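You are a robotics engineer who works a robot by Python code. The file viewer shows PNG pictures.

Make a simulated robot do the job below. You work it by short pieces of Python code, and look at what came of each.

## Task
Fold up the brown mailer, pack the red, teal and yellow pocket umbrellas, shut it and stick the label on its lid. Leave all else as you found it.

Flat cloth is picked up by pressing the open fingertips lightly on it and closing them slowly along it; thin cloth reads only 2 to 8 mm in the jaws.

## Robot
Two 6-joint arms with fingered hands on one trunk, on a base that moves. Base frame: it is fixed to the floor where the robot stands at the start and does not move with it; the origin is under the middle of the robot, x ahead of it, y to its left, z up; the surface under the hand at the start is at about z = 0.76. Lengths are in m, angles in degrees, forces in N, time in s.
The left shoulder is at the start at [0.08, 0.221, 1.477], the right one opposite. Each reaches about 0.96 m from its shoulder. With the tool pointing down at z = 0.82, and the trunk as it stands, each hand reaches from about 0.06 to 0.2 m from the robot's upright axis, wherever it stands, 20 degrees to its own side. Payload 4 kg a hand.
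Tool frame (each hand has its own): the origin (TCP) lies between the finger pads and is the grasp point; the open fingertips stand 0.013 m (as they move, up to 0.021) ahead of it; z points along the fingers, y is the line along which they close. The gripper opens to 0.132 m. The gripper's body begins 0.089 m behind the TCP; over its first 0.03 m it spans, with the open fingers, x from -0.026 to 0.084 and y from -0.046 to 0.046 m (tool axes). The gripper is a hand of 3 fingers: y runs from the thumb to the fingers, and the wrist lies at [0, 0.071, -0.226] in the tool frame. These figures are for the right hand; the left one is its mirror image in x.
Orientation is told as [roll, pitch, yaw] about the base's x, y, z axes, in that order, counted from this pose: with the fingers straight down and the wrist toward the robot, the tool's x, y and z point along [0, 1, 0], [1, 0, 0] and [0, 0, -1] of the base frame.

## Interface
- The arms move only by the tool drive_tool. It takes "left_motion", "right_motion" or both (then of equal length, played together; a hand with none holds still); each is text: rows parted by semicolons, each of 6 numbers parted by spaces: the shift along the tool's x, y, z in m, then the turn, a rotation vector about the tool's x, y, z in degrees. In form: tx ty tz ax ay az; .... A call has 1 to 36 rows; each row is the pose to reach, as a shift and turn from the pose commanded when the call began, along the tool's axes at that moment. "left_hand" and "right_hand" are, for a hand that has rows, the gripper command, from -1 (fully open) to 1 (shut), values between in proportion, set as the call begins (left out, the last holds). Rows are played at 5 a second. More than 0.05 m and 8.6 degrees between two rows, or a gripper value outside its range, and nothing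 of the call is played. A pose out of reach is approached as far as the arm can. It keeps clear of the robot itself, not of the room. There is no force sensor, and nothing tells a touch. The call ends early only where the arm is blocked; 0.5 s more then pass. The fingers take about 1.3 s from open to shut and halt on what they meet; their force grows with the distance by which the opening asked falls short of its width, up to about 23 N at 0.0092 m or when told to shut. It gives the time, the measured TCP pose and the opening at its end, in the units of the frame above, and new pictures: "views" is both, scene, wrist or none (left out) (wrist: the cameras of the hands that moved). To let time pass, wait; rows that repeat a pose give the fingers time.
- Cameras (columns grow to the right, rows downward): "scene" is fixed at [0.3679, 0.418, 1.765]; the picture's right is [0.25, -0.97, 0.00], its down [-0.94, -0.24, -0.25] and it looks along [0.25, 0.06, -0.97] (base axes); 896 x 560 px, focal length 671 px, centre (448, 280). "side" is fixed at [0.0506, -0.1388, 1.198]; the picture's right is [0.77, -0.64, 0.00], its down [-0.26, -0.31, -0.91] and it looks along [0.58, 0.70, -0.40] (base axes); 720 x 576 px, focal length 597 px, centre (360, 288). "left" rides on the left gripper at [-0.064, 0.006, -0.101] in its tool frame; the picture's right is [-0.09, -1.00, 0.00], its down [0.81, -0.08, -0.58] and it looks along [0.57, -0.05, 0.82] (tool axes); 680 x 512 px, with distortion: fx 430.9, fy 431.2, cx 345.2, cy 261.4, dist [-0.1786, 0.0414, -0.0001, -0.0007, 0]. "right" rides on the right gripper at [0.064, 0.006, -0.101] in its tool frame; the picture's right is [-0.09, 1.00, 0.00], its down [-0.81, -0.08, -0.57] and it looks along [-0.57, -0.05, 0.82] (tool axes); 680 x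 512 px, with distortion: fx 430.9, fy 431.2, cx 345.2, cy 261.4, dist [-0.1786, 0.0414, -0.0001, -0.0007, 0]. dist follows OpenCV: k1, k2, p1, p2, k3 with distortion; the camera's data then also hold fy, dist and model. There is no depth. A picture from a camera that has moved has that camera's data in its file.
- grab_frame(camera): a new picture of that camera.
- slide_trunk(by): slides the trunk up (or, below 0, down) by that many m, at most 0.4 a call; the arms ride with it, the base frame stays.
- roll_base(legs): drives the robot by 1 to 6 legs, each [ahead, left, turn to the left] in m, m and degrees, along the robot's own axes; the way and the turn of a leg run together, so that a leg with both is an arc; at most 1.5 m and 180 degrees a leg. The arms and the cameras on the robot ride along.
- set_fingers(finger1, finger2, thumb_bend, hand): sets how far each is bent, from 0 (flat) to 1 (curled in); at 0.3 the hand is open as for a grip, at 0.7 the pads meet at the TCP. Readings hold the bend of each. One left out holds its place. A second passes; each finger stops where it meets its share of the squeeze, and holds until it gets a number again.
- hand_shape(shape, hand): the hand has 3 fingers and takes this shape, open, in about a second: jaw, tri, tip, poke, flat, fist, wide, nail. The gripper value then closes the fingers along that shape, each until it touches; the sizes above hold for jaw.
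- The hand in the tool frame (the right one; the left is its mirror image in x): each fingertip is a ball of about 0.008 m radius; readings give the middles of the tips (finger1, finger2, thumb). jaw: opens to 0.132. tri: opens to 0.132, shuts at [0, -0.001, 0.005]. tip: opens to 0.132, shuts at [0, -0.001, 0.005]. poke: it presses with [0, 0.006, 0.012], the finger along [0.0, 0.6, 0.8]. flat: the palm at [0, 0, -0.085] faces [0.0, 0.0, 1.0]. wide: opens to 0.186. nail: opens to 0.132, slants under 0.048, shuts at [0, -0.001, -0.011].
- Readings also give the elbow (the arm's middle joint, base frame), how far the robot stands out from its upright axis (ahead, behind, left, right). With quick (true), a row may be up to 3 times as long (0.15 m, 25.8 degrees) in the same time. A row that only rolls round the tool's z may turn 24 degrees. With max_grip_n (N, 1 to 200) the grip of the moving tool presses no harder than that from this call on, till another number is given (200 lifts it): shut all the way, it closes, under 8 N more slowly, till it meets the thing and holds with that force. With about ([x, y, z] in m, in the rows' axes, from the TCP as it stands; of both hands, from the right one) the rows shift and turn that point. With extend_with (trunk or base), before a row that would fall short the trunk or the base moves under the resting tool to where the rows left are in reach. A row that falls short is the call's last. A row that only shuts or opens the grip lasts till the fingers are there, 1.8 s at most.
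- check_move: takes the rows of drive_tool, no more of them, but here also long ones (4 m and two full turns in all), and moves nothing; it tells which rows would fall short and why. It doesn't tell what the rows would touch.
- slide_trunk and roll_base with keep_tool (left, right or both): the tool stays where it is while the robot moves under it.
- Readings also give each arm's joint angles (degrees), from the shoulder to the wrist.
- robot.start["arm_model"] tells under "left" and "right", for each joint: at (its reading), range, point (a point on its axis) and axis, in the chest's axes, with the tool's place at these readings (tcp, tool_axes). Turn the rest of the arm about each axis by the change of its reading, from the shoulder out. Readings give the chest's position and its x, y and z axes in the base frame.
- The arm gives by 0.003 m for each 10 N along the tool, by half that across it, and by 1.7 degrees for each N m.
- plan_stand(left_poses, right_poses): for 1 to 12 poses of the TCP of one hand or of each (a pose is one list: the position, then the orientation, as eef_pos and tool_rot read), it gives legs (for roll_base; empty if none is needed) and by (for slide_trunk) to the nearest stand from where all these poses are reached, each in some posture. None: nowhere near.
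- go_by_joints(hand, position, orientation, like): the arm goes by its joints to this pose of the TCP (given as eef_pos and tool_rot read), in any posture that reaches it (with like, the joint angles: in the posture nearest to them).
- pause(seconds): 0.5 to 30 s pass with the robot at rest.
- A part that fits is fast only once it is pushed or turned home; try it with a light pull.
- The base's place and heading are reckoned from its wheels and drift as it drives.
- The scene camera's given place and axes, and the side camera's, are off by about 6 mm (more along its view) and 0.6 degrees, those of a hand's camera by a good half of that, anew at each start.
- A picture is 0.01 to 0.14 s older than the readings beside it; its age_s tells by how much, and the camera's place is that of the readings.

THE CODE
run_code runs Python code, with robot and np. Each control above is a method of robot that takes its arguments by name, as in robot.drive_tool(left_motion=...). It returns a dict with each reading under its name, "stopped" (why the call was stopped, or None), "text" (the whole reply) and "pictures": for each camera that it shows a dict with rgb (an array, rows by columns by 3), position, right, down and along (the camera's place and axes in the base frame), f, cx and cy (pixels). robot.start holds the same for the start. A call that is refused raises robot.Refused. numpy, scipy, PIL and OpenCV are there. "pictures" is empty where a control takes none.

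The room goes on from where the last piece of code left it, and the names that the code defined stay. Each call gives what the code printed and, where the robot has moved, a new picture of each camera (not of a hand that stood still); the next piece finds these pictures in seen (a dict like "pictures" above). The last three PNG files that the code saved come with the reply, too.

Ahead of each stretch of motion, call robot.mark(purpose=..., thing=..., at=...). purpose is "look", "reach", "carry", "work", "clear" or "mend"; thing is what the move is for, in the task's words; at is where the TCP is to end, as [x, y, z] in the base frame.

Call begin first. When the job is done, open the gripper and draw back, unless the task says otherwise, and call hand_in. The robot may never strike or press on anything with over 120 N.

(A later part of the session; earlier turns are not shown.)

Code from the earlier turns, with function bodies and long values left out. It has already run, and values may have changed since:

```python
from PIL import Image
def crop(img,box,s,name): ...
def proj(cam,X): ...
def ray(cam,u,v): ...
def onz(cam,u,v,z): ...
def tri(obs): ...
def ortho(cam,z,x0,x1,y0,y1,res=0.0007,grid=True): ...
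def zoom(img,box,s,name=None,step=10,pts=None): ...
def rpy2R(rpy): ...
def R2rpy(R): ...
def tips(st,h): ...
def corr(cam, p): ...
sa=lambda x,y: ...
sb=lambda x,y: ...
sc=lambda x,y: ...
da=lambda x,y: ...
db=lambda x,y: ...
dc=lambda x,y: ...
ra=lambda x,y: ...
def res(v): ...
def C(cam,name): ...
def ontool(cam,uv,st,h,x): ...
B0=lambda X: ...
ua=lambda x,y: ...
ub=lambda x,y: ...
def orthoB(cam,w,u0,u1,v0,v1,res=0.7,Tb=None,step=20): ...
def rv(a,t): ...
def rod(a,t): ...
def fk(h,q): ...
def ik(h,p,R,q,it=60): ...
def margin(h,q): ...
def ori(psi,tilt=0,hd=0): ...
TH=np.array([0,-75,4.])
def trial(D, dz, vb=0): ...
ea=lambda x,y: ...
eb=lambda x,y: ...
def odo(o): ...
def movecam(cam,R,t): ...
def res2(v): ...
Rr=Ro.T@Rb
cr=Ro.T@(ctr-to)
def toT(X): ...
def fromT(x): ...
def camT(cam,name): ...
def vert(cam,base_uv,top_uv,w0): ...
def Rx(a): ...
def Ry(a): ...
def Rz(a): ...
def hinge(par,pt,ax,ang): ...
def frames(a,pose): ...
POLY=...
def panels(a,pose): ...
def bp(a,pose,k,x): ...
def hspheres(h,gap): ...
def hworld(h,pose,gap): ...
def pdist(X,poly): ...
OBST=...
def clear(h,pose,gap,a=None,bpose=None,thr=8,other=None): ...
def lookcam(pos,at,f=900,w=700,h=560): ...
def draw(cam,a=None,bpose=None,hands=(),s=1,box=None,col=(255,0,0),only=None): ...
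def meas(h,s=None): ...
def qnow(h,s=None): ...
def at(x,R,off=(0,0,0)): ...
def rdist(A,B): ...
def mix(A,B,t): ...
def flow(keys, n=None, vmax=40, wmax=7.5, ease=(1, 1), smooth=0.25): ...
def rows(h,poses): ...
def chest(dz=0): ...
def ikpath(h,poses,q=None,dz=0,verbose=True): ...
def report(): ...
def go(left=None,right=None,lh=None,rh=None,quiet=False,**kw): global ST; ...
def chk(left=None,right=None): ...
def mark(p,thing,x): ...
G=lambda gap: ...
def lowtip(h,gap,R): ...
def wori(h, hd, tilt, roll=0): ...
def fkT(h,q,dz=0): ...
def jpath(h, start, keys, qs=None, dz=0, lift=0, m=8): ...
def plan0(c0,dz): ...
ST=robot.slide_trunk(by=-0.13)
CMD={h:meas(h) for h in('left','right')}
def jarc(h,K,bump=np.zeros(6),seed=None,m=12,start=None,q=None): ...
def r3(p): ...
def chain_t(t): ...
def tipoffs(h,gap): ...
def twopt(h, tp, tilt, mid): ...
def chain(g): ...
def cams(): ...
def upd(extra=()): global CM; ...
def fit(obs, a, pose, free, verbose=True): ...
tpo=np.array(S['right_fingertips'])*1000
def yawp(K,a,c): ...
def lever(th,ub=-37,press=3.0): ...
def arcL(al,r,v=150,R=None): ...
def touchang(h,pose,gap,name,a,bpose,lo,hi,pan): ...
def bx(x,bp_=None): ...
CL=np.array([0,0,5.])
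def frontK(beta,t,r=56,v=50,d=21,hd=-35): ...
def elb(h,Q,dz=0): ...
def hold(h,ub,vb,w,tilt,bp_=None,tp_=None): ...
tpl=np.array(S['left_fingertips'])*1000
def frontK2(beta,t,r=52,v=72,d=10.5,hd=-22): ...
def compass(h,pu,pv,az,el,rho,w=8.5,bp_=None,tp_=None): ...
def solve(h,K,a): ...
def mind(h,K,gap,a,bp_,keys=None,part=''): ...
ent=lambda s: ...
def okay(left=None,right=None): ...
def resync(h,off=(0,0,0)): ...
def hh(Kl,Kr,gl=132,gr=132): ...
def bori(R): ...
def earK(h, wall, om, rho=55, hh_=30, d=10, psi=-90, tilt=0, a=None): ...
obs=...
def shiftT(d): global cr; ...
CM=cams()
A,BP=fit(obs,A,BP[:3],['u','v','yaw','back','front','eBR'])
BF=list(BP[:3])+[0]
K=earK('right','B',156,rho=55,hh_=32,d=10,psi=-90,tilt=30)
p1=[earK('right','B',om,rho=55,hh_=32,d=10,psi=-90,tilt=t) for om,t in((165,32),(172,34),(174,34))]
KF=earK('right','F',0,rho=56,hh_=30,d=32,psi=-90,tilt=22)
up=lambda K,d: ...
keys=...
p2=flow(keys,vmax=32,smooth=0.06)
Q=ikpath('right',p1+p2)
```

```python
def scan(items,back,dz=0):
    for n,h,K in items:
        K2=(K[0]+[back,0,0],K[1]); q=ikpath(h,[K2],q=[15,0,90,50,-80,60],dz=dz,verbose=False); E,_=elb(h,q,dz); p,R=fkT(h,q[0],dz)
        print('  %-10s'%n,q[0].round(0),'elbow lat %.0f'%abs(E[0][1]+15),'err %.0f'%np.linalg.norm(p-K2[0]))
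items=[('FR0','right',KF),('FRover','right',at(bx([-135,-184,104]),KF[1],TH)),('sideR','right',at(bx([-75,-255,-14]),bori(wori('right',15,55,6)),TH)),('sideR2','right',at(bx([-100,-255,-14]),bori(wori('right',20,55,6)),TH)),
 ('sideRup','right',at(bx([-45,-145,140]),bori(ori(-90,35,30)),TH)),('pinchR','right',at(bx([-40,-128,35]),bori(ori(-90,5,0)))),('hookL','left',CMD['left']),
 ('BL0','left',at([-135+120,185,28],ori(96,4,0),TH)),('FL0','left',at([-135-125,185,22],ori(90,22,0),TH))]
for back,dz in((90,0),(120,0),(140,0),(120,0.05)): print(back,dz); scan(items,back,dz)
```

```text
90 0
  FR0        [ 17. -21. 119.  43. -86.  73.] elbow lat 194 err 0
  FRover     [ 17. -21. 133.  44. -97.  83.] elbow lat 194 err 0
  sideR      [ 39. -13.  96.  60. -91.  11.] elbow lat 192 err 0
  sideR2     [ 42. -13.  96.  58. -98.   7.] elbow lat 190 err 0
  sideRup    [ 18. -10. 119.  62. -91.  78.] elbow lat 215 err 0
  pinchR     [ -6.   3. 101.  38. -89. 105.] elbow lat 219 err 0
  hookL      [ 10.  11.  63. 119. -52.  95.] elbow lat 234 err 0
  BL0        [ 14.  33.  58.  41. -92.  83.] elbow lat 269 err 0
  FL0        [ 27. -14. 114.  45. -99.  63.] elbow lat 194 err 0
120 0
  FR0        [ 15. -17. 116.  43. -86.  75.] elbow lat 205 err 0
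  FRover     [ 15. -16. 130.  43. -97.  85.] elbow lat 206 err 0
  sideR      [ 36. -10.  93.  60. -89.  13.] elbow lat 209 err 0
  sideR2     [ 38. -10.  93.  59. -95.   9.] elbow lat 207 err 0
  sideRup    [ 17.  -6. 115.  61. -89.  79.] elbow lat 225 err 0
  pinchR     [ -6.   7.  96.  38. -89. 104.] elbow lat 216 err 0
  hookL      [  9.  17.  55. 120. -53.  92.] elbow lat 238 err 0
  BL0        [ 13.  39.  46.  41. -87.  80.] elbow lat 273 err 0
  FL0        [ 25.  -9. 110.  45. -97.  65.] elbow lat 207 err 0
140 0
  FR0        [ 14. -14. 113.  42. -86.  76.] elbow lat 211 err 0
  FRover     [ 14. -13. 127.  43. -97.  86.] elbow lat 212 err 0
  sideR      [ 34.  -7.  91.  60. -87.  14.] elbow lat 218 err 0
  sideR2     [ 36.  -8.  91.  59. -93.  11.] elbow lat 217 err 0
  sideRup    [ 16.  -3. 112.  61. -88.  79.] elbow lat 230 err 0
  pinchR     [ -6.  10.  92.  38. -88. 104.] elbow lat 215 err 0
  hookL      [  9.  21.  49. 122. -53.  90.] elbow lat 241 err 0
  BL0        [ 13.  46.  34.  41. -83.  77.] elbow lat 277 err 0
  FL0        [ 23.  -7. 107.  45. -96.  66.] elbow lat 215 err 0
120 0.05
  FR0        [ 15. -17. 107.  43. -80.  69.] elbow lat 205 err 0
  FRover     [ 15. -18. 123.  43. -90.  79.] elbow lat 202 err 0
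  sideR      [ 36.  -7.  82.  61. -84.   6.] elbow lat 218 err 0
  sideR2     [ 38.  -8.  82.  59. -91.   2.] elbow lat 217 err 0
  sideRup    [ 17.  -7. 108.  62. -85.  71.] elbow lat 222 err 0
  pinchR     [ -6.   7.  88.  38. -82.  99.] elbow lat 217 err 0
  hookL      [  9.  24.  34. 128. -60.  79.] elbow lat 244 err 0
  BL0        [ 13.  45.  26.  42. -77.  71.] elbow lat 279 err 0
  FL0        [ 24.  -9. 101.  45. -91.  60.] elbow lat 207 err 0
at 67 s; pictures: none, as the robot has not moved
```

```python
names=['upd','toT','fromT','shiftT','meas','qnow','tips','report','go','okay','chk','G','mark','resync','at','mix','flow','jarc','jpath','ikpath','fkT','elb','scan','ori','wori','bori','bx','bp','panels','frames','fit','draw','zoom','orthoB','proj','onz','tri','ray','clear','mind','touchang','hh','tipoffs','twopt','yawp','hold','compass','solve','earK','frontK','frontK2']
print(A); print(BP); print(BF)
print(report())
print('TH',TH,'CL',CL,'tpo',tpo,'tpl',tpl)
print(OBST)
```

```text
upd (extra=())
toT (X)
fromT (x)
shiftT (d)
meas (h, s=None)
qnow (h, s=None)
tips (st, h)
report ()
okay (left=None, right=None)
chk (left=None, right=None)
G (gap)
mark (p, thing, x)
resync (h, off=(0, 0, 0))
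at (x, R, off=(0, 0, 0))
mix (A, B, t)
flow (keys, n=None, vmax=40, wmax=7.5, ease=(1, 1), smooth=0.25)
jarc (h, K, bump=array([0., 0., 0., 0., 0., 0.]), seed=None, m=12, start=None, q=None)
jpath (h, start, keys, qs=None, dz=0, lift=0, m=8)
ikpath (h, poses, q=None, dz=0, verbose=True)
fkT (h, q, dz=0)
elb (h, Q, dz=0)
scan (items, back, dz=0)
ori (psi, tilt=0, hd=0)
wori (h, hd, tilt, roll=0)
bori (R)
bx (x, bp_=None)
bp (a, pose, k, x)
panels (a, pose)
frames (a, pose)
fit (obs, a, pose, free, verbose=True)
draw (cam, a=None, bpose=None, hands=(), s=1, box=None, col=(255, 0, 0), only=None)
zoom (img, box, s, name=None, step=10, pts=None)
orthoB (cam, w, u0, u1, v0, v1, res=0.7, Tb=None, step=20)
proj (cam, X)
onz (cam, u, v, z)
tri (obs)
ray (cam, u, v)
clear (h, pose, gap, a=None, bpose=None, thr=8, other=None)
mind (h, K, gap, a, bp_, keys=None, part='')
touchang (h, pose, gap, name, a, bpose, lo, hi, pan)
hh (Kl, Kr, gl=132, gr=132)
tipoffs (h, gap)
twopt (h, tp, tilt, mid)
yawp (K, a, c)
hold (h, ub, vb, w, tilt, bp_=None, tp_=None)
compass (h, pu, pv, az, el, rho, w=8.5, bp_=None, tp_=None)
solve (h, K, a)
earK (h, wall, om, rho=55, hh_=30, d=10, psi=-90, tilt=0, a=None)
frontK (beta, t, r=56, v=50, d=21, hd=-35)
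frontK2 (beta, t, r=52, v=72, d=10.5, hd=-22)
{'front': np.float64(72.22861306657593), 'back': np.float64(76.36311033264526), 'lid': -3, 'tuck': 0, 'eFL': 0, 'eFR': 0, 'eBL': 0, 'eBR': np.float64(145.9065878365798), 'oL': 0, 'oR': 0, 'rL': 0, 'rR': 0, 'iL': 0, 'iR': 0, 'wL': np.float64(48.98007983819163), 'wR': 0}
[np.float64(-135.1134677515444), np.float64(-9.134869772367933), np.float64(-6.67865912234081), 0]
[np.float64(-135.1134677515444), np.float64(-9.134869772367933), np.float64(-6.67865912234081), 0]
left tcp [-30.7  91.4  73.6] off [ 1.4 -1.2  7. ] rot off 0.8 gap 131.4 q [ 12.  -4.  83. 114. -52. 102.] tips [[-71.4, 89.4, 10.6], [-85.7, 75.2, 24.7], [21.8, 93.9, 126.5]]
right tcp [ -94.2 -174.2   41.5] off [-0.4 -2.8 -0.5] rot off 0.3 gap 131.9 q [ -2. -11. 112.  38. -71.  83.] tips [[-89.5, -248.9, 43.5], [-110.7, -245.7, 30.8], [-83.2, -99.5, 37.2]]
t 67.4 stopped None chest z 1.3472
None
TH [  0. -75.   4.] CL [0. 0. 5.] tpo [[ 11.7  74.4   5. ]
 [-12.6  74.3   4.6]
 [ -0.2 -74.9   4.3]] tpl [[-12.1  73.6   5.7]
 [ 11.7  74.1   5.5]
 [ -0.1 -75.2   4.6]]
{'rod': ([108, -423, -2], [134, -397, 175]), 'gears': ([-160, -560, -2], [135, -375, 55]), 'disp': ([297, -315, -2], [408, -195, 72]), 'label': ([262, -294, 70], [380, -215, 74]), 'tray': ([-146, 338, -2], [106, 640, 25]), 'table': ([-177.5, -1500, -40], [445, 660, -1.8]), 'blue': ([30, -492, 0], [60, -462, 70])}
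at 67 s; pictures: none, as the robot has not moved
```

```python
print(POLY)
upd(('scene','side','left','right'))
A['eBR']=156
ims=[]
Image.fromarray(draw(CM['scene'],A,BP,s=2,box=(250,150,850,560))).save('a.png')
Image.fromarray(np.hstack([draw(CM['left'],A,BP),draw(CM['right'],A,BP)])).save('b.png')
Image.fromarray(draw(CM['side'],A,BP,s=1.5)).save('c.png')
```

```text
{'base': [(-85, -130.5), (85, -130.5), (85, 130.5), (-85, 130.5)], 'front': [(-85, -128), (-162.7, -128), (-162.7, 128), (-85, 128)], 'back': [(85, -128), (163.5, -128), (163.5, 128), (85, 128)], 'lid': [(163.5, -120.5), (329, -120.5), (329, 120.5), (163.5, 120.5)], 'tuck': [(328, -116), (388, -115), (398, -110), (402, -100), (402, 100), (398, 110), (388, 115), (328, 116)], 'eFL': [(-88, 127.5), (-88, 205), (-91, 208), (-145, 208), (-157, 183.5), (-161, 127.5)], 'eBL': [(88, 127.5), (88, 205), (91, 208), (145, 208), (157, 183.5), (161, 127.5)], 'oL': [(-86, 130.5), (86, 130.5), (86, 210), (-86, 210)], 'rL': [(-82.5, 210), (82.5, 210), (82.5, 215), (-82.5, 215)], 'iL': [(-82.5, 215), (82.5, 215), (79, 293), (-79, 293)], 'wL': [(166, 119.5), (168, 133), (179, 151), (205, 173), (236, 189.7), (298.5, 189.7), (322, 119.5)], 'eFR': [(-88, -127.5), (-88, -205), (-91, -208), (-145, -208), (-157, -183.5), (-161, -127.5)], 'eBR': [(88, -127.5), (88, -205), (91, -208), (145, -208), (157, -183.5), (161, -127.5)], 'oR': [(-86, -130.5), (86, -130.5), (86, -210), (-86, -210)], 'rR': [(-82.5, -210), (82.5, -210), (82.5, -215), (-82.5, -215)], 'iR': [(-82.5, -215), (82.5, -215), (79, -293), (-79, -293)], 'wR': [(166, -119.5), (168, -133), (179, -151), (205, -173), (236, -189.7), (298.5, -189.7), (322, -119.5)]}
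at 67 s; pictures: a.png, b.png, c.png
```

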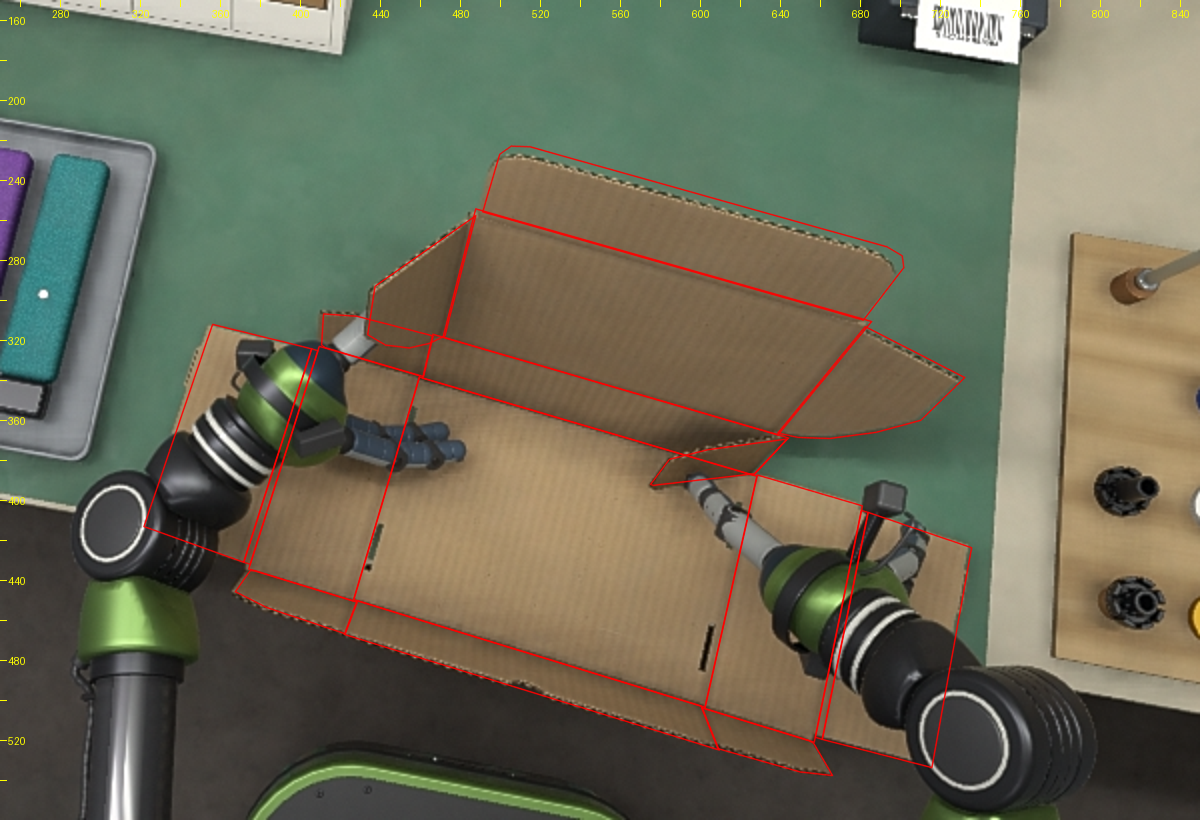

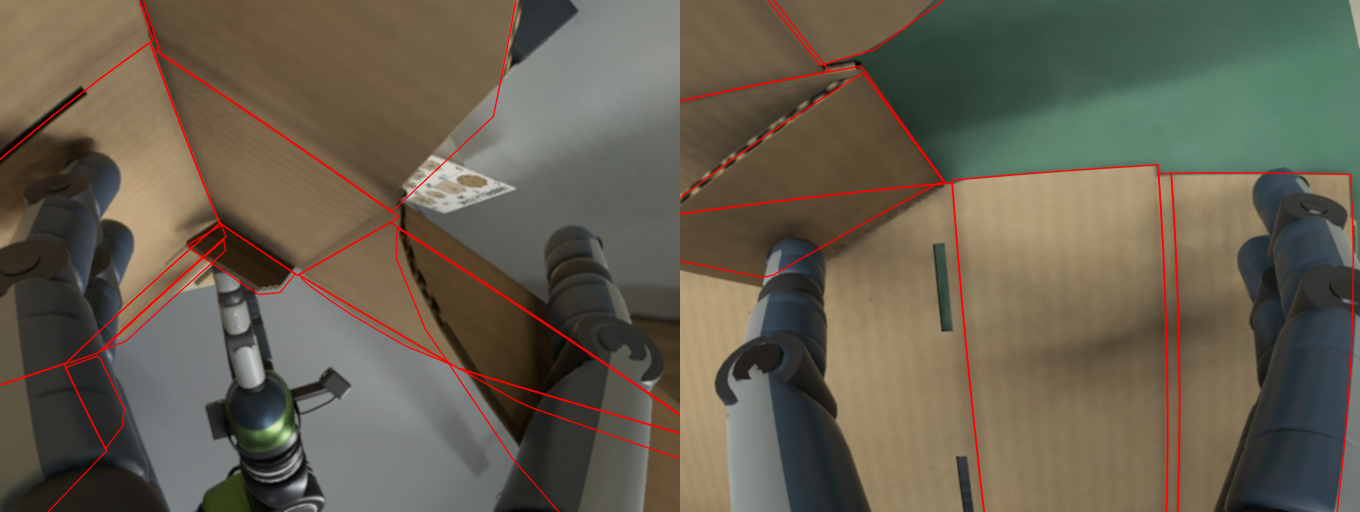

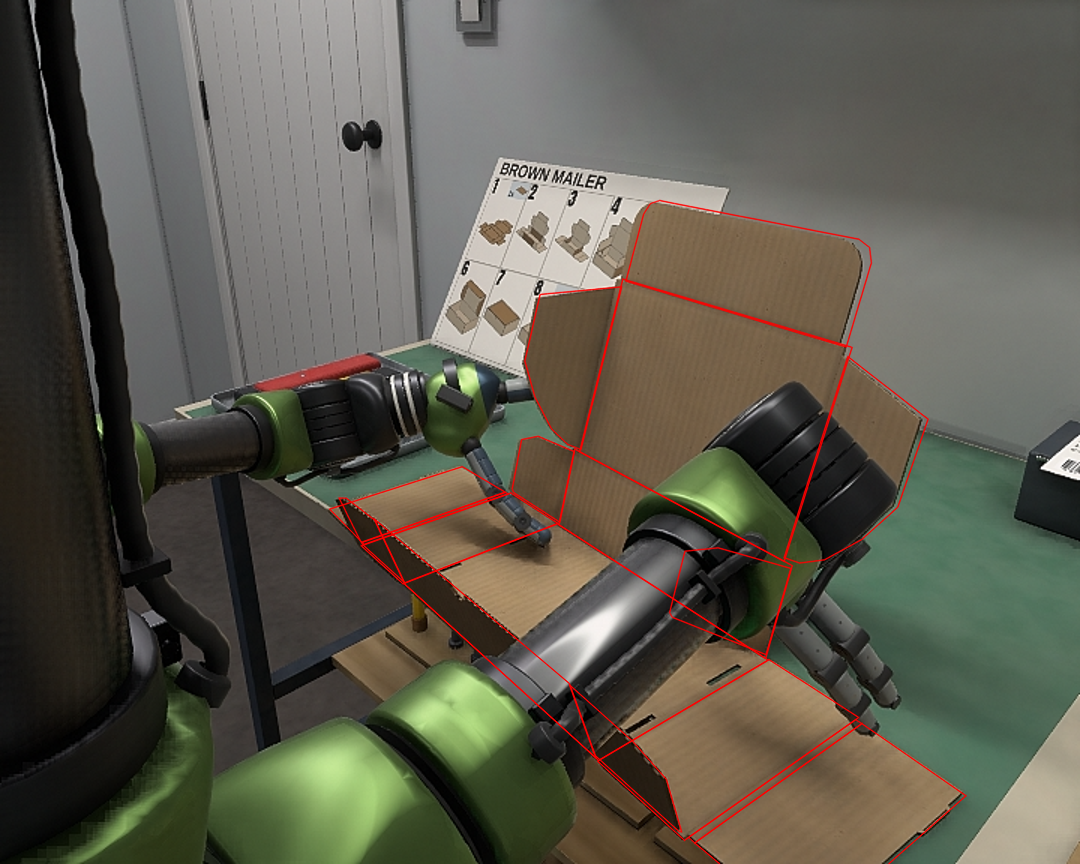

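```python
print(len(p1),[ (p[0].round(0).tolist()) for p in p1])
print(CMD['right'][0].round(1))
for K in p1: print(K[0].round(0), clear('right',K,132,{**A,'eBR':174},BF,6,other=(CMD['left'],132)))
Q=ikpath('right',p1); print(elb('right',Q)[0].round(0))
print(okay(right=p1))
print([ (p[0].round(0).tolist()) for p in p2]); print(KF[0].round(0))
print(ST['text'])
```

```text
3 [[-86.0, -168.0, 40.0], [-80.0, -166.0, 39.0], [-78.0, -166.0, 38.0]]
[ -93.8 -171.4   42. ]
[ -86. -168.   40.] 
[ -80. -166.   39.] eBR/thtip:2 eBR/th:6
[ -78. -166.   38.] back/thtip:6 eBR/thtip:0 eBR/th:4
right 3 rows; end q [ -4. -11. 109.  38. -65.  81.] margins [103.  55.  36. 126.  48.  89.] min|q6| 65 step 3 err 0.0000 elbow [-555. -241.  210.]
[[-556. -241.  210.]
 [-557. -241.  210.]
 [-555. -241.  210.]]
True
[[-89.0, -172.0, 41.0], [-107.0, -184.0, 48.0], [-119.0, -212.0, 55.0], [-116.0, -240.0, 66.0], [-137.0, -251.0, 79.0], [-165.0, -255.0, 92.0], [-193.0, -258.0, 106.0], [-223.0, -258.0, 111.0], [-254.0, -255.0, 110.0], [-285.0, -252.0, 108.0], [-299.0, -251.0, 89.0], [-295.0, -251.0, 59.0], [-292.0, -251.0, 35.0], [-290.0, -251.0, 23.0]]
[-290. -251.   23.]
time: 67.4
left_eef_pos: [0.5492, 0.4146, 0.8354]
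left_tool_rot: [58.4, 46.8, -169.9]
left_finger_gap: 0.1314
left_shape: jaw
left_bend: [0.3, 0.3, 0.3]
left_fingertips: [[-0.0126, 0.0738, 0.0052], [0.012, 0.0743, 0.0049], [-0.0002, -0.0744, 0.0036]]
left_joint angles: [11.7, -4.5, 0.0, 83.1, 114.4, -51.6, 101.9]
left_elbow: [0.065, 0.4961, 0.9684]
right_eef_pos: [0.5051, 0.1451, 0.8033]
right_tool_rot: [30.2, 0.0, -92.3]
right_finger_gap: 0.1319
right_shape: jaw
right_bend: [0.3, 0.3, 0.21]
right_fingertips: [[0.0123, 0.0737, 0.0049], [-0.0126, 0.0729, 0.0051], [0.0, -0.0754, 0.005]]
right_joint angles: [-1.9, -11.3, 0.0, 112.3, 38.4, -70.6, 83.4]
right_elbow: [0.0463, 0.0497, 0.9728]
right joints allow a turn about the tool's z of: [60.0, -80.0]
trunk travel left (down, up): [-0.6, 0.24]
robot x, y, heading: [-0.0108, 0.2674, 3.6]
stands out: [0.635, 0.29, 0.355, 0.295]
chest position: [-0.0085, 0.2674, 1.3472]
chest axes: [[0.9982, 0.0596, -0.0008], [-0.0596, 0.9982, 0.0001], [0.0008, -0.0001, 1.0]]
at 67 s; pictures: scene, side
```

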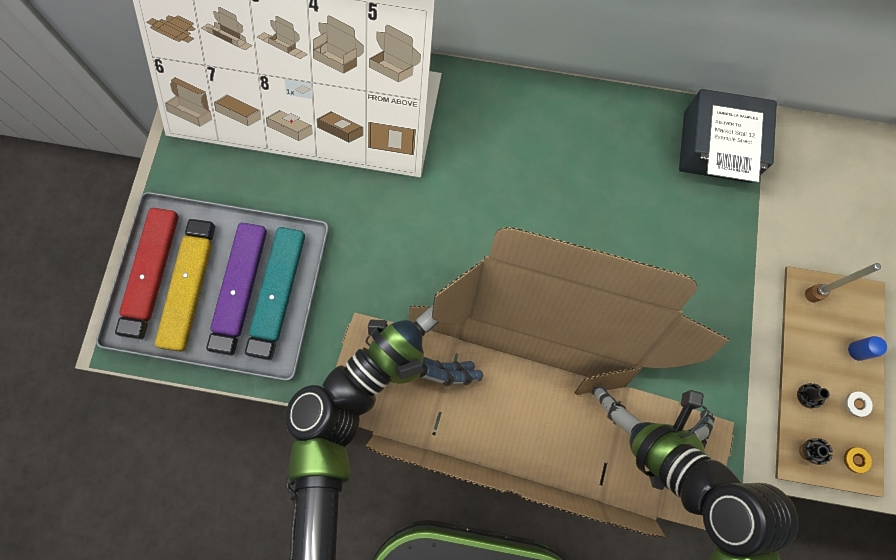

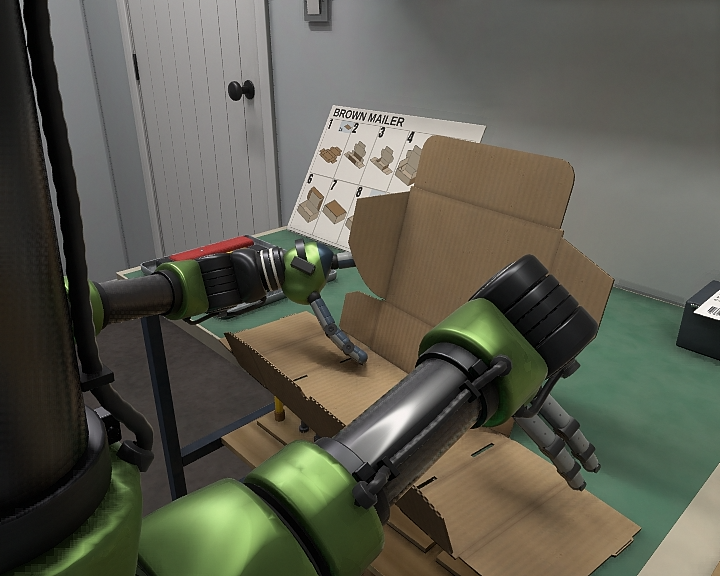

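```python
Kup=(np.array([-165.,-252,110]),p2[6][1])
pr=flow([p1[-1]]+p2[:5]+[Kup],vmax=32)
path=p1+pr
for K in pr: print(K[0].round(0), clear('right',K,132,{**A,'eBR':95},BF,6,other=(CMD['left'],132)))
Q=ikpath('right',path); print(np.abs(elb('right',Q)[0][:,1]+15).round(0))
if okay(right=path):
    mark('work','back-right ear of the mailer',p1[-1][0])
    go(right=p1)
    mark('clear','back-right ear of the mailer',Kup[0])
    go(right=pr)
```

```text
[ -88. -172.   41.] 
[-105. -185.   47.] eBR/th:1
[-117. -211.   56.] eBR/thtip:-8 eBR/th:-7
[-121. -239.   67.] 
[-141. -251.   85.] 
[-157. -252.  101.] 
[-165. -252.  110.] 
right 10 rows; end q [ 15. -14. 128.  43. -97.  86.] margins [ 92.  52.  19. 121.  18.  86.] min|q6| 65 step 8 err 0.0000 elbow [-572. -226.  212.]
[226. 226. 226. 226. 224. 221. 220. 216. 213. 211.]
left tcp [-30.8  91.9  74.2] off [ 1.3 -0.6  7.6] rot off 0.8 gap 131.8 q [ 12.  -4.  83. 114. -52. 102.] tips [[-71.4, 89.7, 11.5], [-85.9, 75.8, 25.3], [21.6, 94.3, 127.1]]
right tcp [ -76.6 -168.    39.8] off [ 1.3 -2.3  1.7] rot off 0.4 gap 130.9 q [ -3. -11. 110.  38. -65.  81.] tips [[-72.4, -242.7, 43.1], [-92.7, -239.6, 28.9], [-65.9, -94.1, 36.4]]
t 68.7 stopped None chest z 1.3473
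left tcp [-30.8  91.5  73.9] off [ 1.3 -1.   7.3] rot off 0.7 gap 131.6 q [ 12.  -4.  83. 114. -52. 102.] tips [[-72.0, 89.7, 10.7], [-85.8, 75.4, 24.9], [21.6, 93.9, 126.8]]
right tcp [-165.3 -252.3  109.1] off [-0.3 -0.3 -0.9] rot off 0.2 gap 130.8 q [ 15. -14. 128.  44. -98.  85.] tips [[-160.4, -327.1, 109.2], [-183.1, -323.7, 99.7], [-155.6, -178.2, 105.8]]
t 70.6 stopped None chest z 1.3472
at 71 s; pictures: scene, right, side
```

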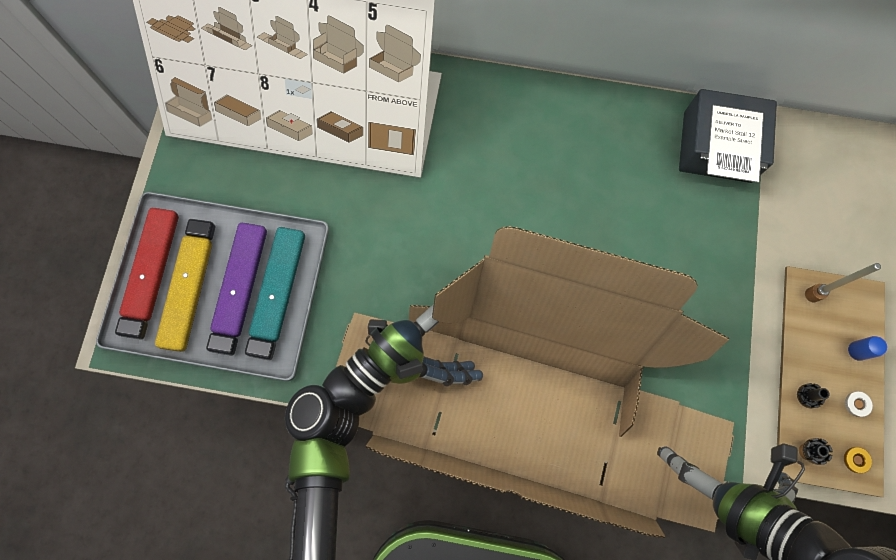

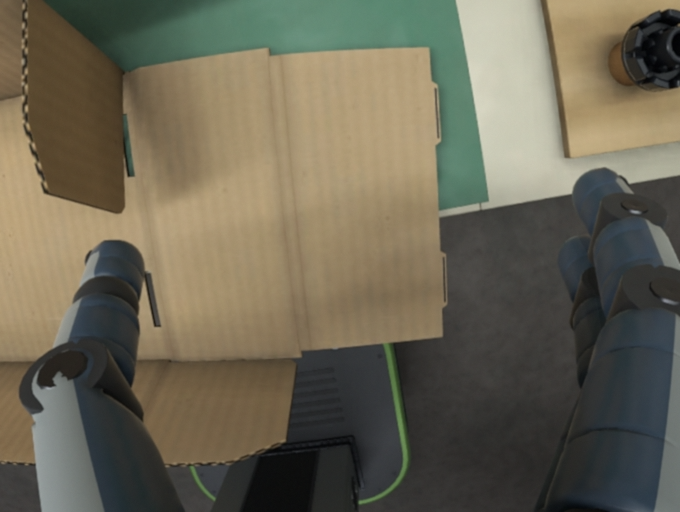

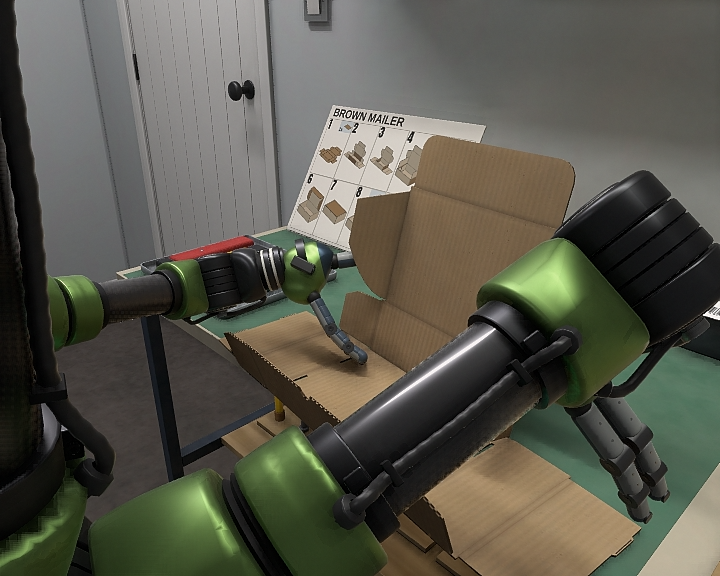

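```python
upd(('left',))
A['eBR']=92
Image.fromarray(draw(CM['right'],A,BP,s=2,box=(0,0,680,512))).save('a.png')
zoom(CM['right']['rgb'],(0,0,480,480),2.2,'b.png',step=20)
Image.fromarray(draw(CM['scene'],A,BP,s=4,box=(560,320,780,550))).save('c.png')
```

```text
at 71 s; pictures: a.png, b.png, c.png
```

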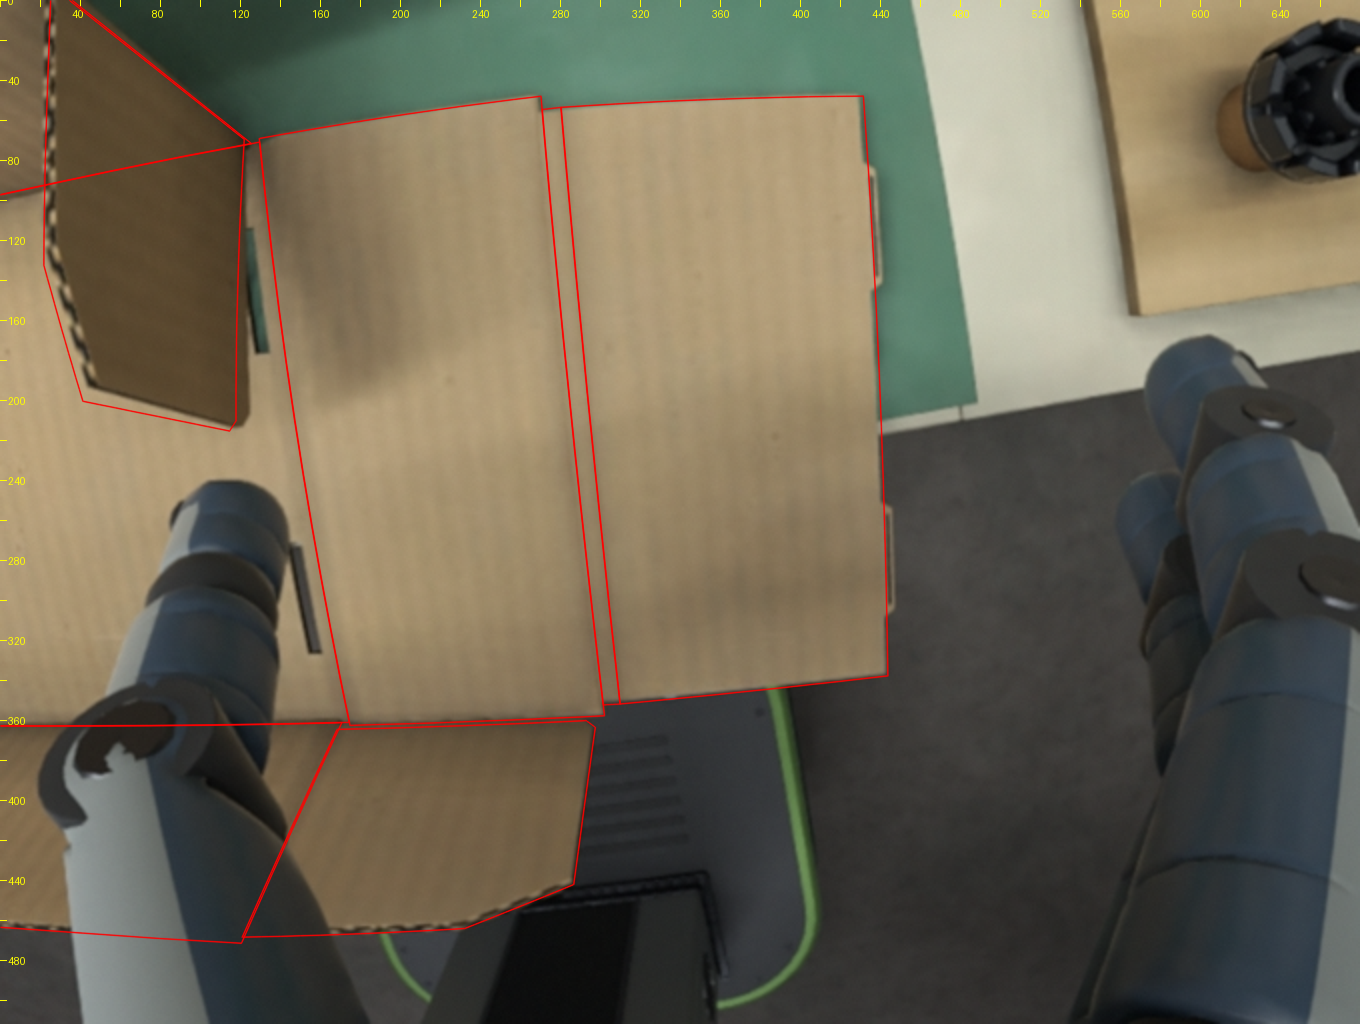

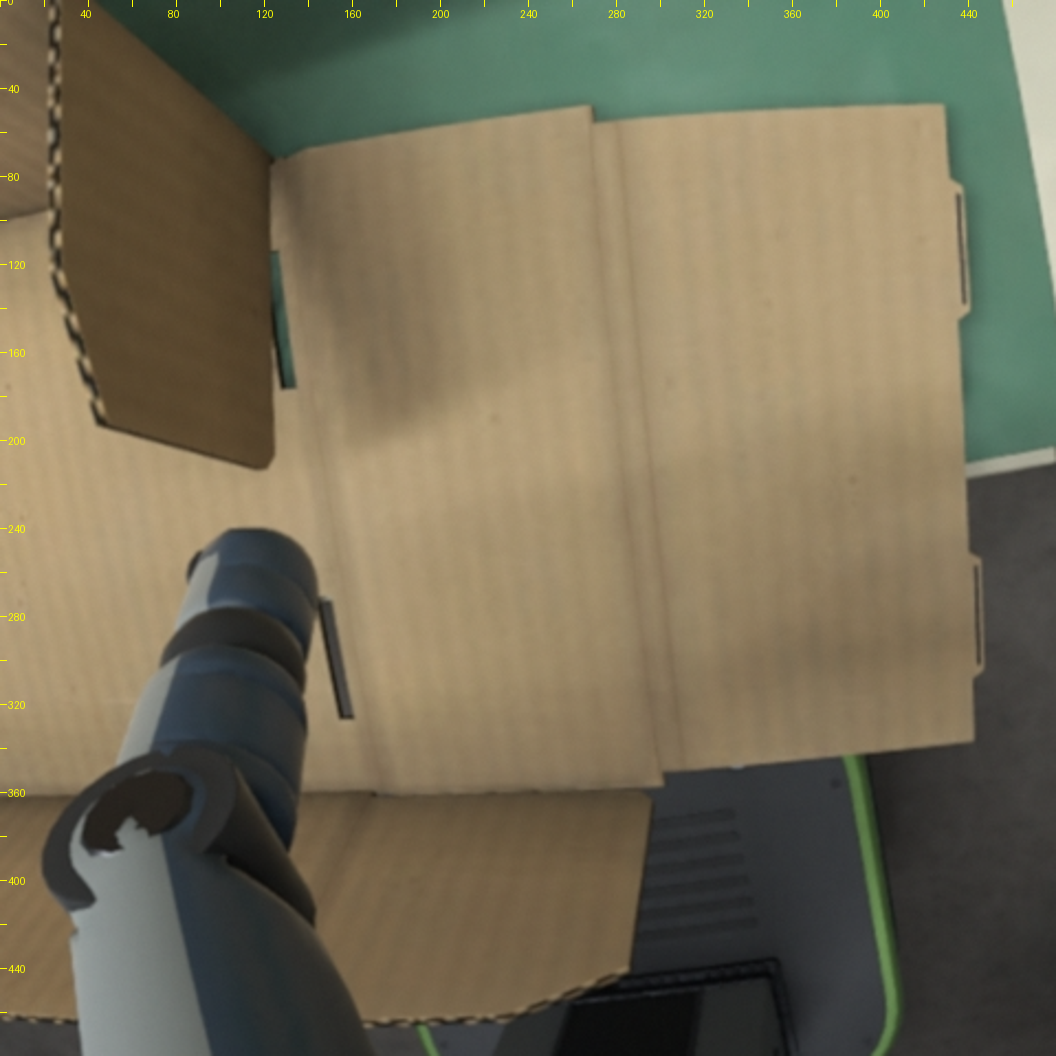

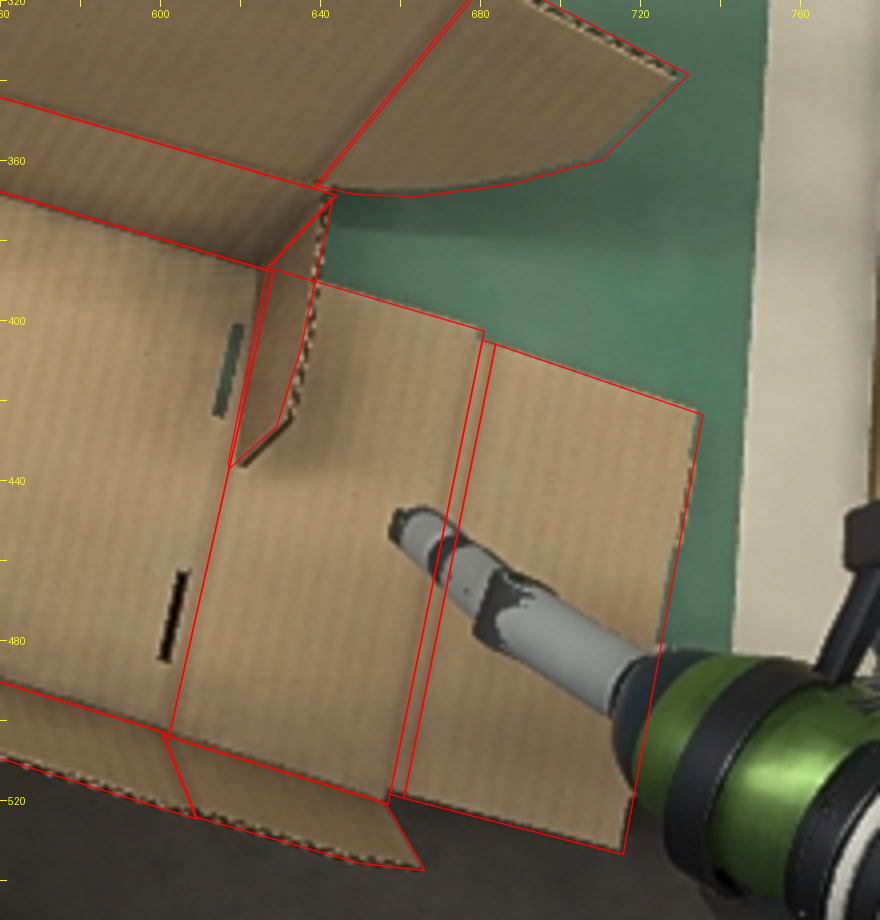

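```python
A['eBR']=89
def sang(h,al,th,a=None):
    n='L' if h=='left' else 'R'; return {**(a or A),'o'+n:al,'r'+n:th/2,'i'+n:th/2}
def sideK(h,al,th,rho,ub,gap,hd,tilt,roll,d=9.5,a=None,b=None):
    s=1 if h=='left' else -1; b=b or BF
    x=bp(sang(h,al,th,a),b,'iL' if s>0 else 'iR',[ub,s*(215+rho),-d])
    return at(x,Rz(b[2])@wori(h,-s*hd,tilt,roll),tipoffs(h,gap)[2])
items=[('pin','left',CMD['left'])]
for om,tl in((0,22),(45,18),(90,14),(135,10),(180,8)): items.append(('ear%d'%om,'right',earK('right','F',om,55,30,10,-90,tl)))
for tl in(55,65,75,85):
    for hd in (0,20): items.append(('und%d_%d'%(tl,hd),'right',sideK('right',0,0,47,-50,62,hd,tl,0,14)))
items+=[('a45','right',sideK('right',45,0,52,-25,62,25,55,-5)),('a90','right',sideK('right',90,0,55,10,62,20,30,-15)),('t90','right',sideK('right',90,90,58,10,62,0,20,-15)),('t180','right',sideK('right',90,180,45,0,8,0,15,0))]
for back in (110,130,160):
    print(back); scan(items,back)
```

```text
110
  pin        [  9.  15.  58. 120. -52.  93.] elbow lat 237 err 0
  ear0       [ 14. -15. 116.  43. -87.  76.] elbow lat 208 err 0
  ear45      [ 11.  -7. 111.  41. -91.  84.] elbow lat 223 err 0
  ear90      [  5.  -1. 107.  40. -91.  92.] elbow lat 228 err 0
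  ear135     [ -1.   1. 105.  38. -90.  99.] elbow lat 224 err 0
  ear180     [ -5.  -3. 108.  38. -88. 103.] elbow lat 223 err 0
  und55_0    [ 26. -19.  98.  66. -64.  25.] elbow lat 186 err 0
  und55_20   [ 33.  -9.  90.  64. -89.  15.] elbow lat 214 err 0
  und65_0    [ 28. -19.  93.  77. -61.   7.] elbow lat 181 err 0
  und65_20   [ 36.  -9.  84.  71. -88.   2.] elbow lat 213 err 0
  und75_0    [ 30. -19.  85.  89. -62. -11.] elbow lat 182 err 0
  und75_20   [ 38.  -7.  76.  78. -88. -12.] elbow lat 217 err 0
  und85_0    [ 30. -16.  75. 100. -66. -29.] elbow lat 190 err 0
  und85_20   [ 39.  -4.  65.  85. -91. -27.] elbow lat 230 err 0
  a45        [ 28.  -6. 104.  67. -94.  34.] elbow lat 222 err 0
  a90        [  6.   3. 112.  50. -90.  85.] elbow lat 231 err 0
  t90        [-11.   3. 108.  30. -72. 115.] elbow lat 215 err 0
  t180       [ -6.   6.  97.  36. -81.  98.] elbow lat 217 err 0
130
  pin        [  9.  19.  52. 121. -53.  91.] elbow lat 239 err 0
  ear0       [ 13. -12. 113.  42. -86.  77.] elbow lat 214 err 0
  ear45      [ 11.  -4. 108.  41. -90.  84.] elbow lat 227 err 0
  ear90      [  5.   2. 104.  40. -91.  92.] elbow lat 230 err 0
  ear135     [ -1.   4. 102.  38. -90.  99.] elbow lat 224 err 0
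  ear180     [ -5.  -0. 104.  38. -88. 102.] elbow lat 222 err 0
  und55_0    [ 24. -16.  96.  66. -62.  26.] elbow lat 196 err 0
  und55_20   [ 31.  -6.  87.  64. -87.  16.] elbow lat 224 err 0
  und65_0    [ 26. -17.  91.  77. -59.   9.] elbow lat 192 err 0
  und65_20   [ 34.  -6.  81.  71. -86.   2.] elbow lat 222 err 0
  und75_0    [ 27. -16.  83.  90. -60. -10.] elbow lat 193 err 0
  und75_20   [ 36.  -5.  73.  79. -86. -12.] elbow lat 227 err 0
  und85_0    [ 28. -13.  73. 101. -64. -29.] elbow lat 200 err 0
  und85_20   [ 37.  -2.  62.  86. -89. -27.] elbow lat 240 err 0
  a45        [ 27.  -4. 101.  67. -93.  34.] elbow lat 230 err 0
  a90        [  6.   6. 109.  50. -89.  85.] elbow lat 233 err 0
  t90        [-10.   6. 104.  30. -72. 115.] elbow lat 212 err 0
  t180       [ -6.   9.  93.  36. -81.  97.] elbow lat 216 err 0
160
  pin        [  9.  26.  41. 124. -55.  87.] elbow lat 244 err 0
  ear0       [ 12.  -8. 109.  42. -86.  78.] elbow lat 222 err 0
  ear45      [ 10.   1. 103.  41. -89.  84.] elbow lat 232 err 0
  ear90      [  5.   7.  98.  40. -90.  91.] elbow lat 232 err 0
  ear135     [ -1.   8.  96.  38. -89.  98.] elbow lat 224 err 0
  ear180     [ -5.   4.  99.  38. -88. 102.] elbow lat 220 err 0
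  und55_0    [ 22. -12.  93.  65. -60.  28.] elbow lat 209 err 0
  und55_20   [ 29.  -2.  83.  64. -85.  17.] elbow lat 236 err 0
  und65_0    [ 23. -13.  87.  77. -57.  10.] elbow lat 205 err 0
  und65_20   [ 31.  -2.  77.  72. -83.   3.] elbow lat 236 err 0
  und75_0    [ 24. -12.  80.  90. -57. -10.] elbow lat 206 err 0
  und75_20   [ 33.  -1.  69.  80. -84. -12.] elbow lat 241 err 0
  und85_0    [ 24. -10.  70. 103. -61. -29.] elbow lat 214 err 0
  und85_20   [ 34.   2.  57.  88. -86. -27.] elbow lat 254 err 0
  a45        [ 25.   0.  97.  67. -91.  35.] elbow lat 241 err 0
  a90        [  5.  10. 103.  49. -88.  85.] elbow lat 235 err 0
  t90        [-10.  10.  99.  31. -71. 113.] elbow lat 209 err 0
  t180       [ -6.  14.  87.  37. -80.  96.] elbow lat 214 err 0
at 71 s; pictures: none, as the robot has not moved
```

```python
CL0=CMD['left']; R0=CMD['right']
mark('reach','front-right ear of the mailer',R0[0]+[-120,0,0])
ST=robot.roll_base(legs=[[-0.12,0,0]],keep_tool='left')
print(ST['text'][:1500]); report()
```

```text
time: 74.5
left_eef_pos: [0.5485, 0.4142, 0.8352]
left_tool_rot: [58.2, 46.6, -170.6]
left_finger_gap: 0.131
left_shape: jaw
left_bend: [0.28, 0.3, 0.3]
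left_fingertips: [[-0.0114, 0.0762, 0.0032], [0.012, 0.0743, 0.0049], [-0.0002, -0.0744, 0.0036]]
left_joint angles: [8.8, 15.1, 0.0, 59.5, 118.3, -50.7, 96.2]
left_elbow: [0.0712, 0.5122, 0.9951]
right_eef_pos: [0.3197, 0.0525, 0.8712]
right_tool_rot: [22.1, 0.1, -92.6]
right_finger_gap: 0.1308
right_shape: jaw
right_bend: [0.3, 0.3, 0.31]
right_fingertips: [[0.0123, 0.0737, 0.0049], [-0.0126, 0.0729, 0.0051], [-0.0001, -0.0747, 0.0036]]
right_joint angles: [15.4, -13.6, 0.0, 128.1, 43.5, -97.7, 85.0]
right_elbow: [-0.0844, 0.0548, 0.9729]
trunk travel left (down, up): [-0.599, 0.241]
robot x, y, heading: [-0.1293, 0.2606, 3.1]
stands out: [0.754, 0.29, 0.357, 0.354]
chest position: [-0.1284, 0.2614, 1.3459]
chest axes: [[0.9984, 0.0559, -0.0007], [-0.0559, 0.9984, -0.0001], [0.0007, 0.0001, 1.0]]
Traceback (most recent call last):
  File "code81", line 4, in <module>
    print(ST['text'][:1500]); report()
                              ~~~~~~^^
  File "code15", line 42, in report
    p,R=meas(h); print(h,'tcp',p.round(1),'off',(p-CMD[h][0]).round(1),'rot off %.1f'%rdist(R,CMD[h][1]),'gap %.1f'%(ST[h+'_finger_gap']*1000),'q',qnow(h).round(0),'tips',toT(tips(ST,h)).round(1).tolist())
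        ~~~~^^^
  File "code15", line 5, in meas
    def meas(h,s=None): s=s or ST; return toT(s[h+'_eef_pos']),Rr.T@rpy2R(s[h+'_tool_rot'])
                                                                    ~~~~~^^^^^^^^^^^^^^^^^^
  File "code5", line 6, in rpy2R
    def rpy2R(rpy): return Rot.from_euler('xyz',rpy,degrees=True).as_matrix()@R0
                           ~~~~~~~~~~~~~~~~~~~~~~~~~~~~~~~~~~~~~~~~~~~~~~~~~~^~~
ValueError: setting an array element with a sequence. The requested array has an inhomogeneous shape after 2 dimensions. The detected shape was (2, 3) + inhomogeneous part.
at 75 s; pictures: scene, right, side
```

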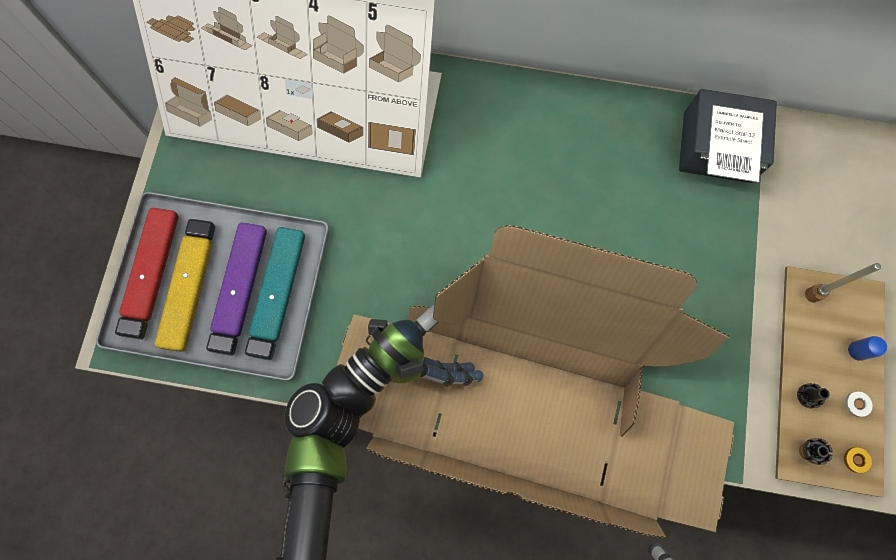

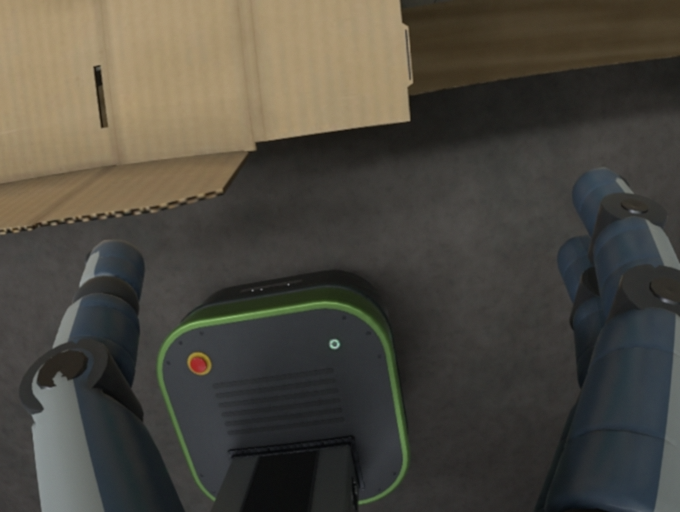

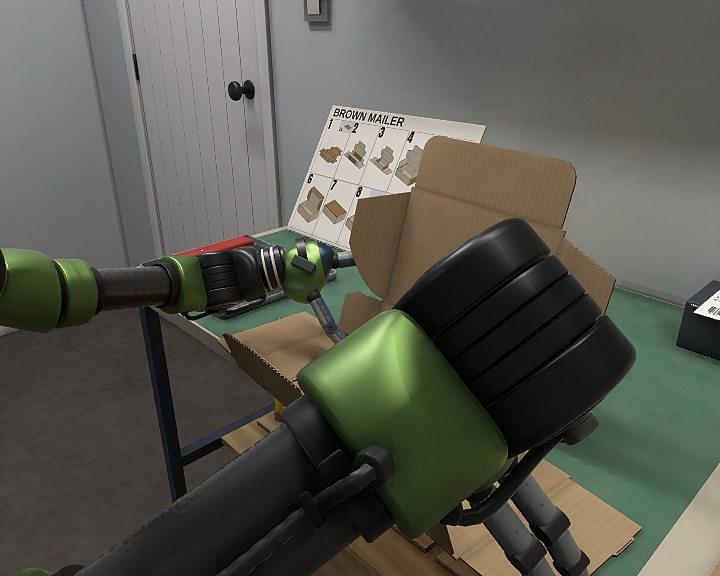

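```python
CR0=R0; R0=np.array([[0,1,0],[1,0,0],[0,0,-1.]])
report()
upd(('left',))
Image.fromarray(draw(CM['scene'],A,BP,s=2.5,box=(320,210,760,560))).save('a.png')
Image.fromarray(np.hstack([draw(CM['left'],A,BP),draw(CM['right'],A,BP)])).save('b.png')
```

```text
left tcp [-31.4  91.1  73.4] off [ 0.7 -1.5  6.8] rot off 1.1 gap 131.0 q [  9.  15.  60. 118. -51.  96.] tips [[-75.6, 90.3, 10.2], [-86.8, 75.5, 24.7], [21.3, 92.9, 126.1]]
right tcp [-285.8 -253.1  109.4] off [-120.8   -1.1   -0.6] rot off 0.2 gap 130.8 q [ 15. -14. 128.  44. -98.  85.] tips [[-281.3, -327.8, 109.4], [-304.1, -324.3, 99.8], [-275.8, -179.1, 106.2]]
t 74.5 stopped None chest z 1.3459
at 75 s; pictures: a.png, b.png
```

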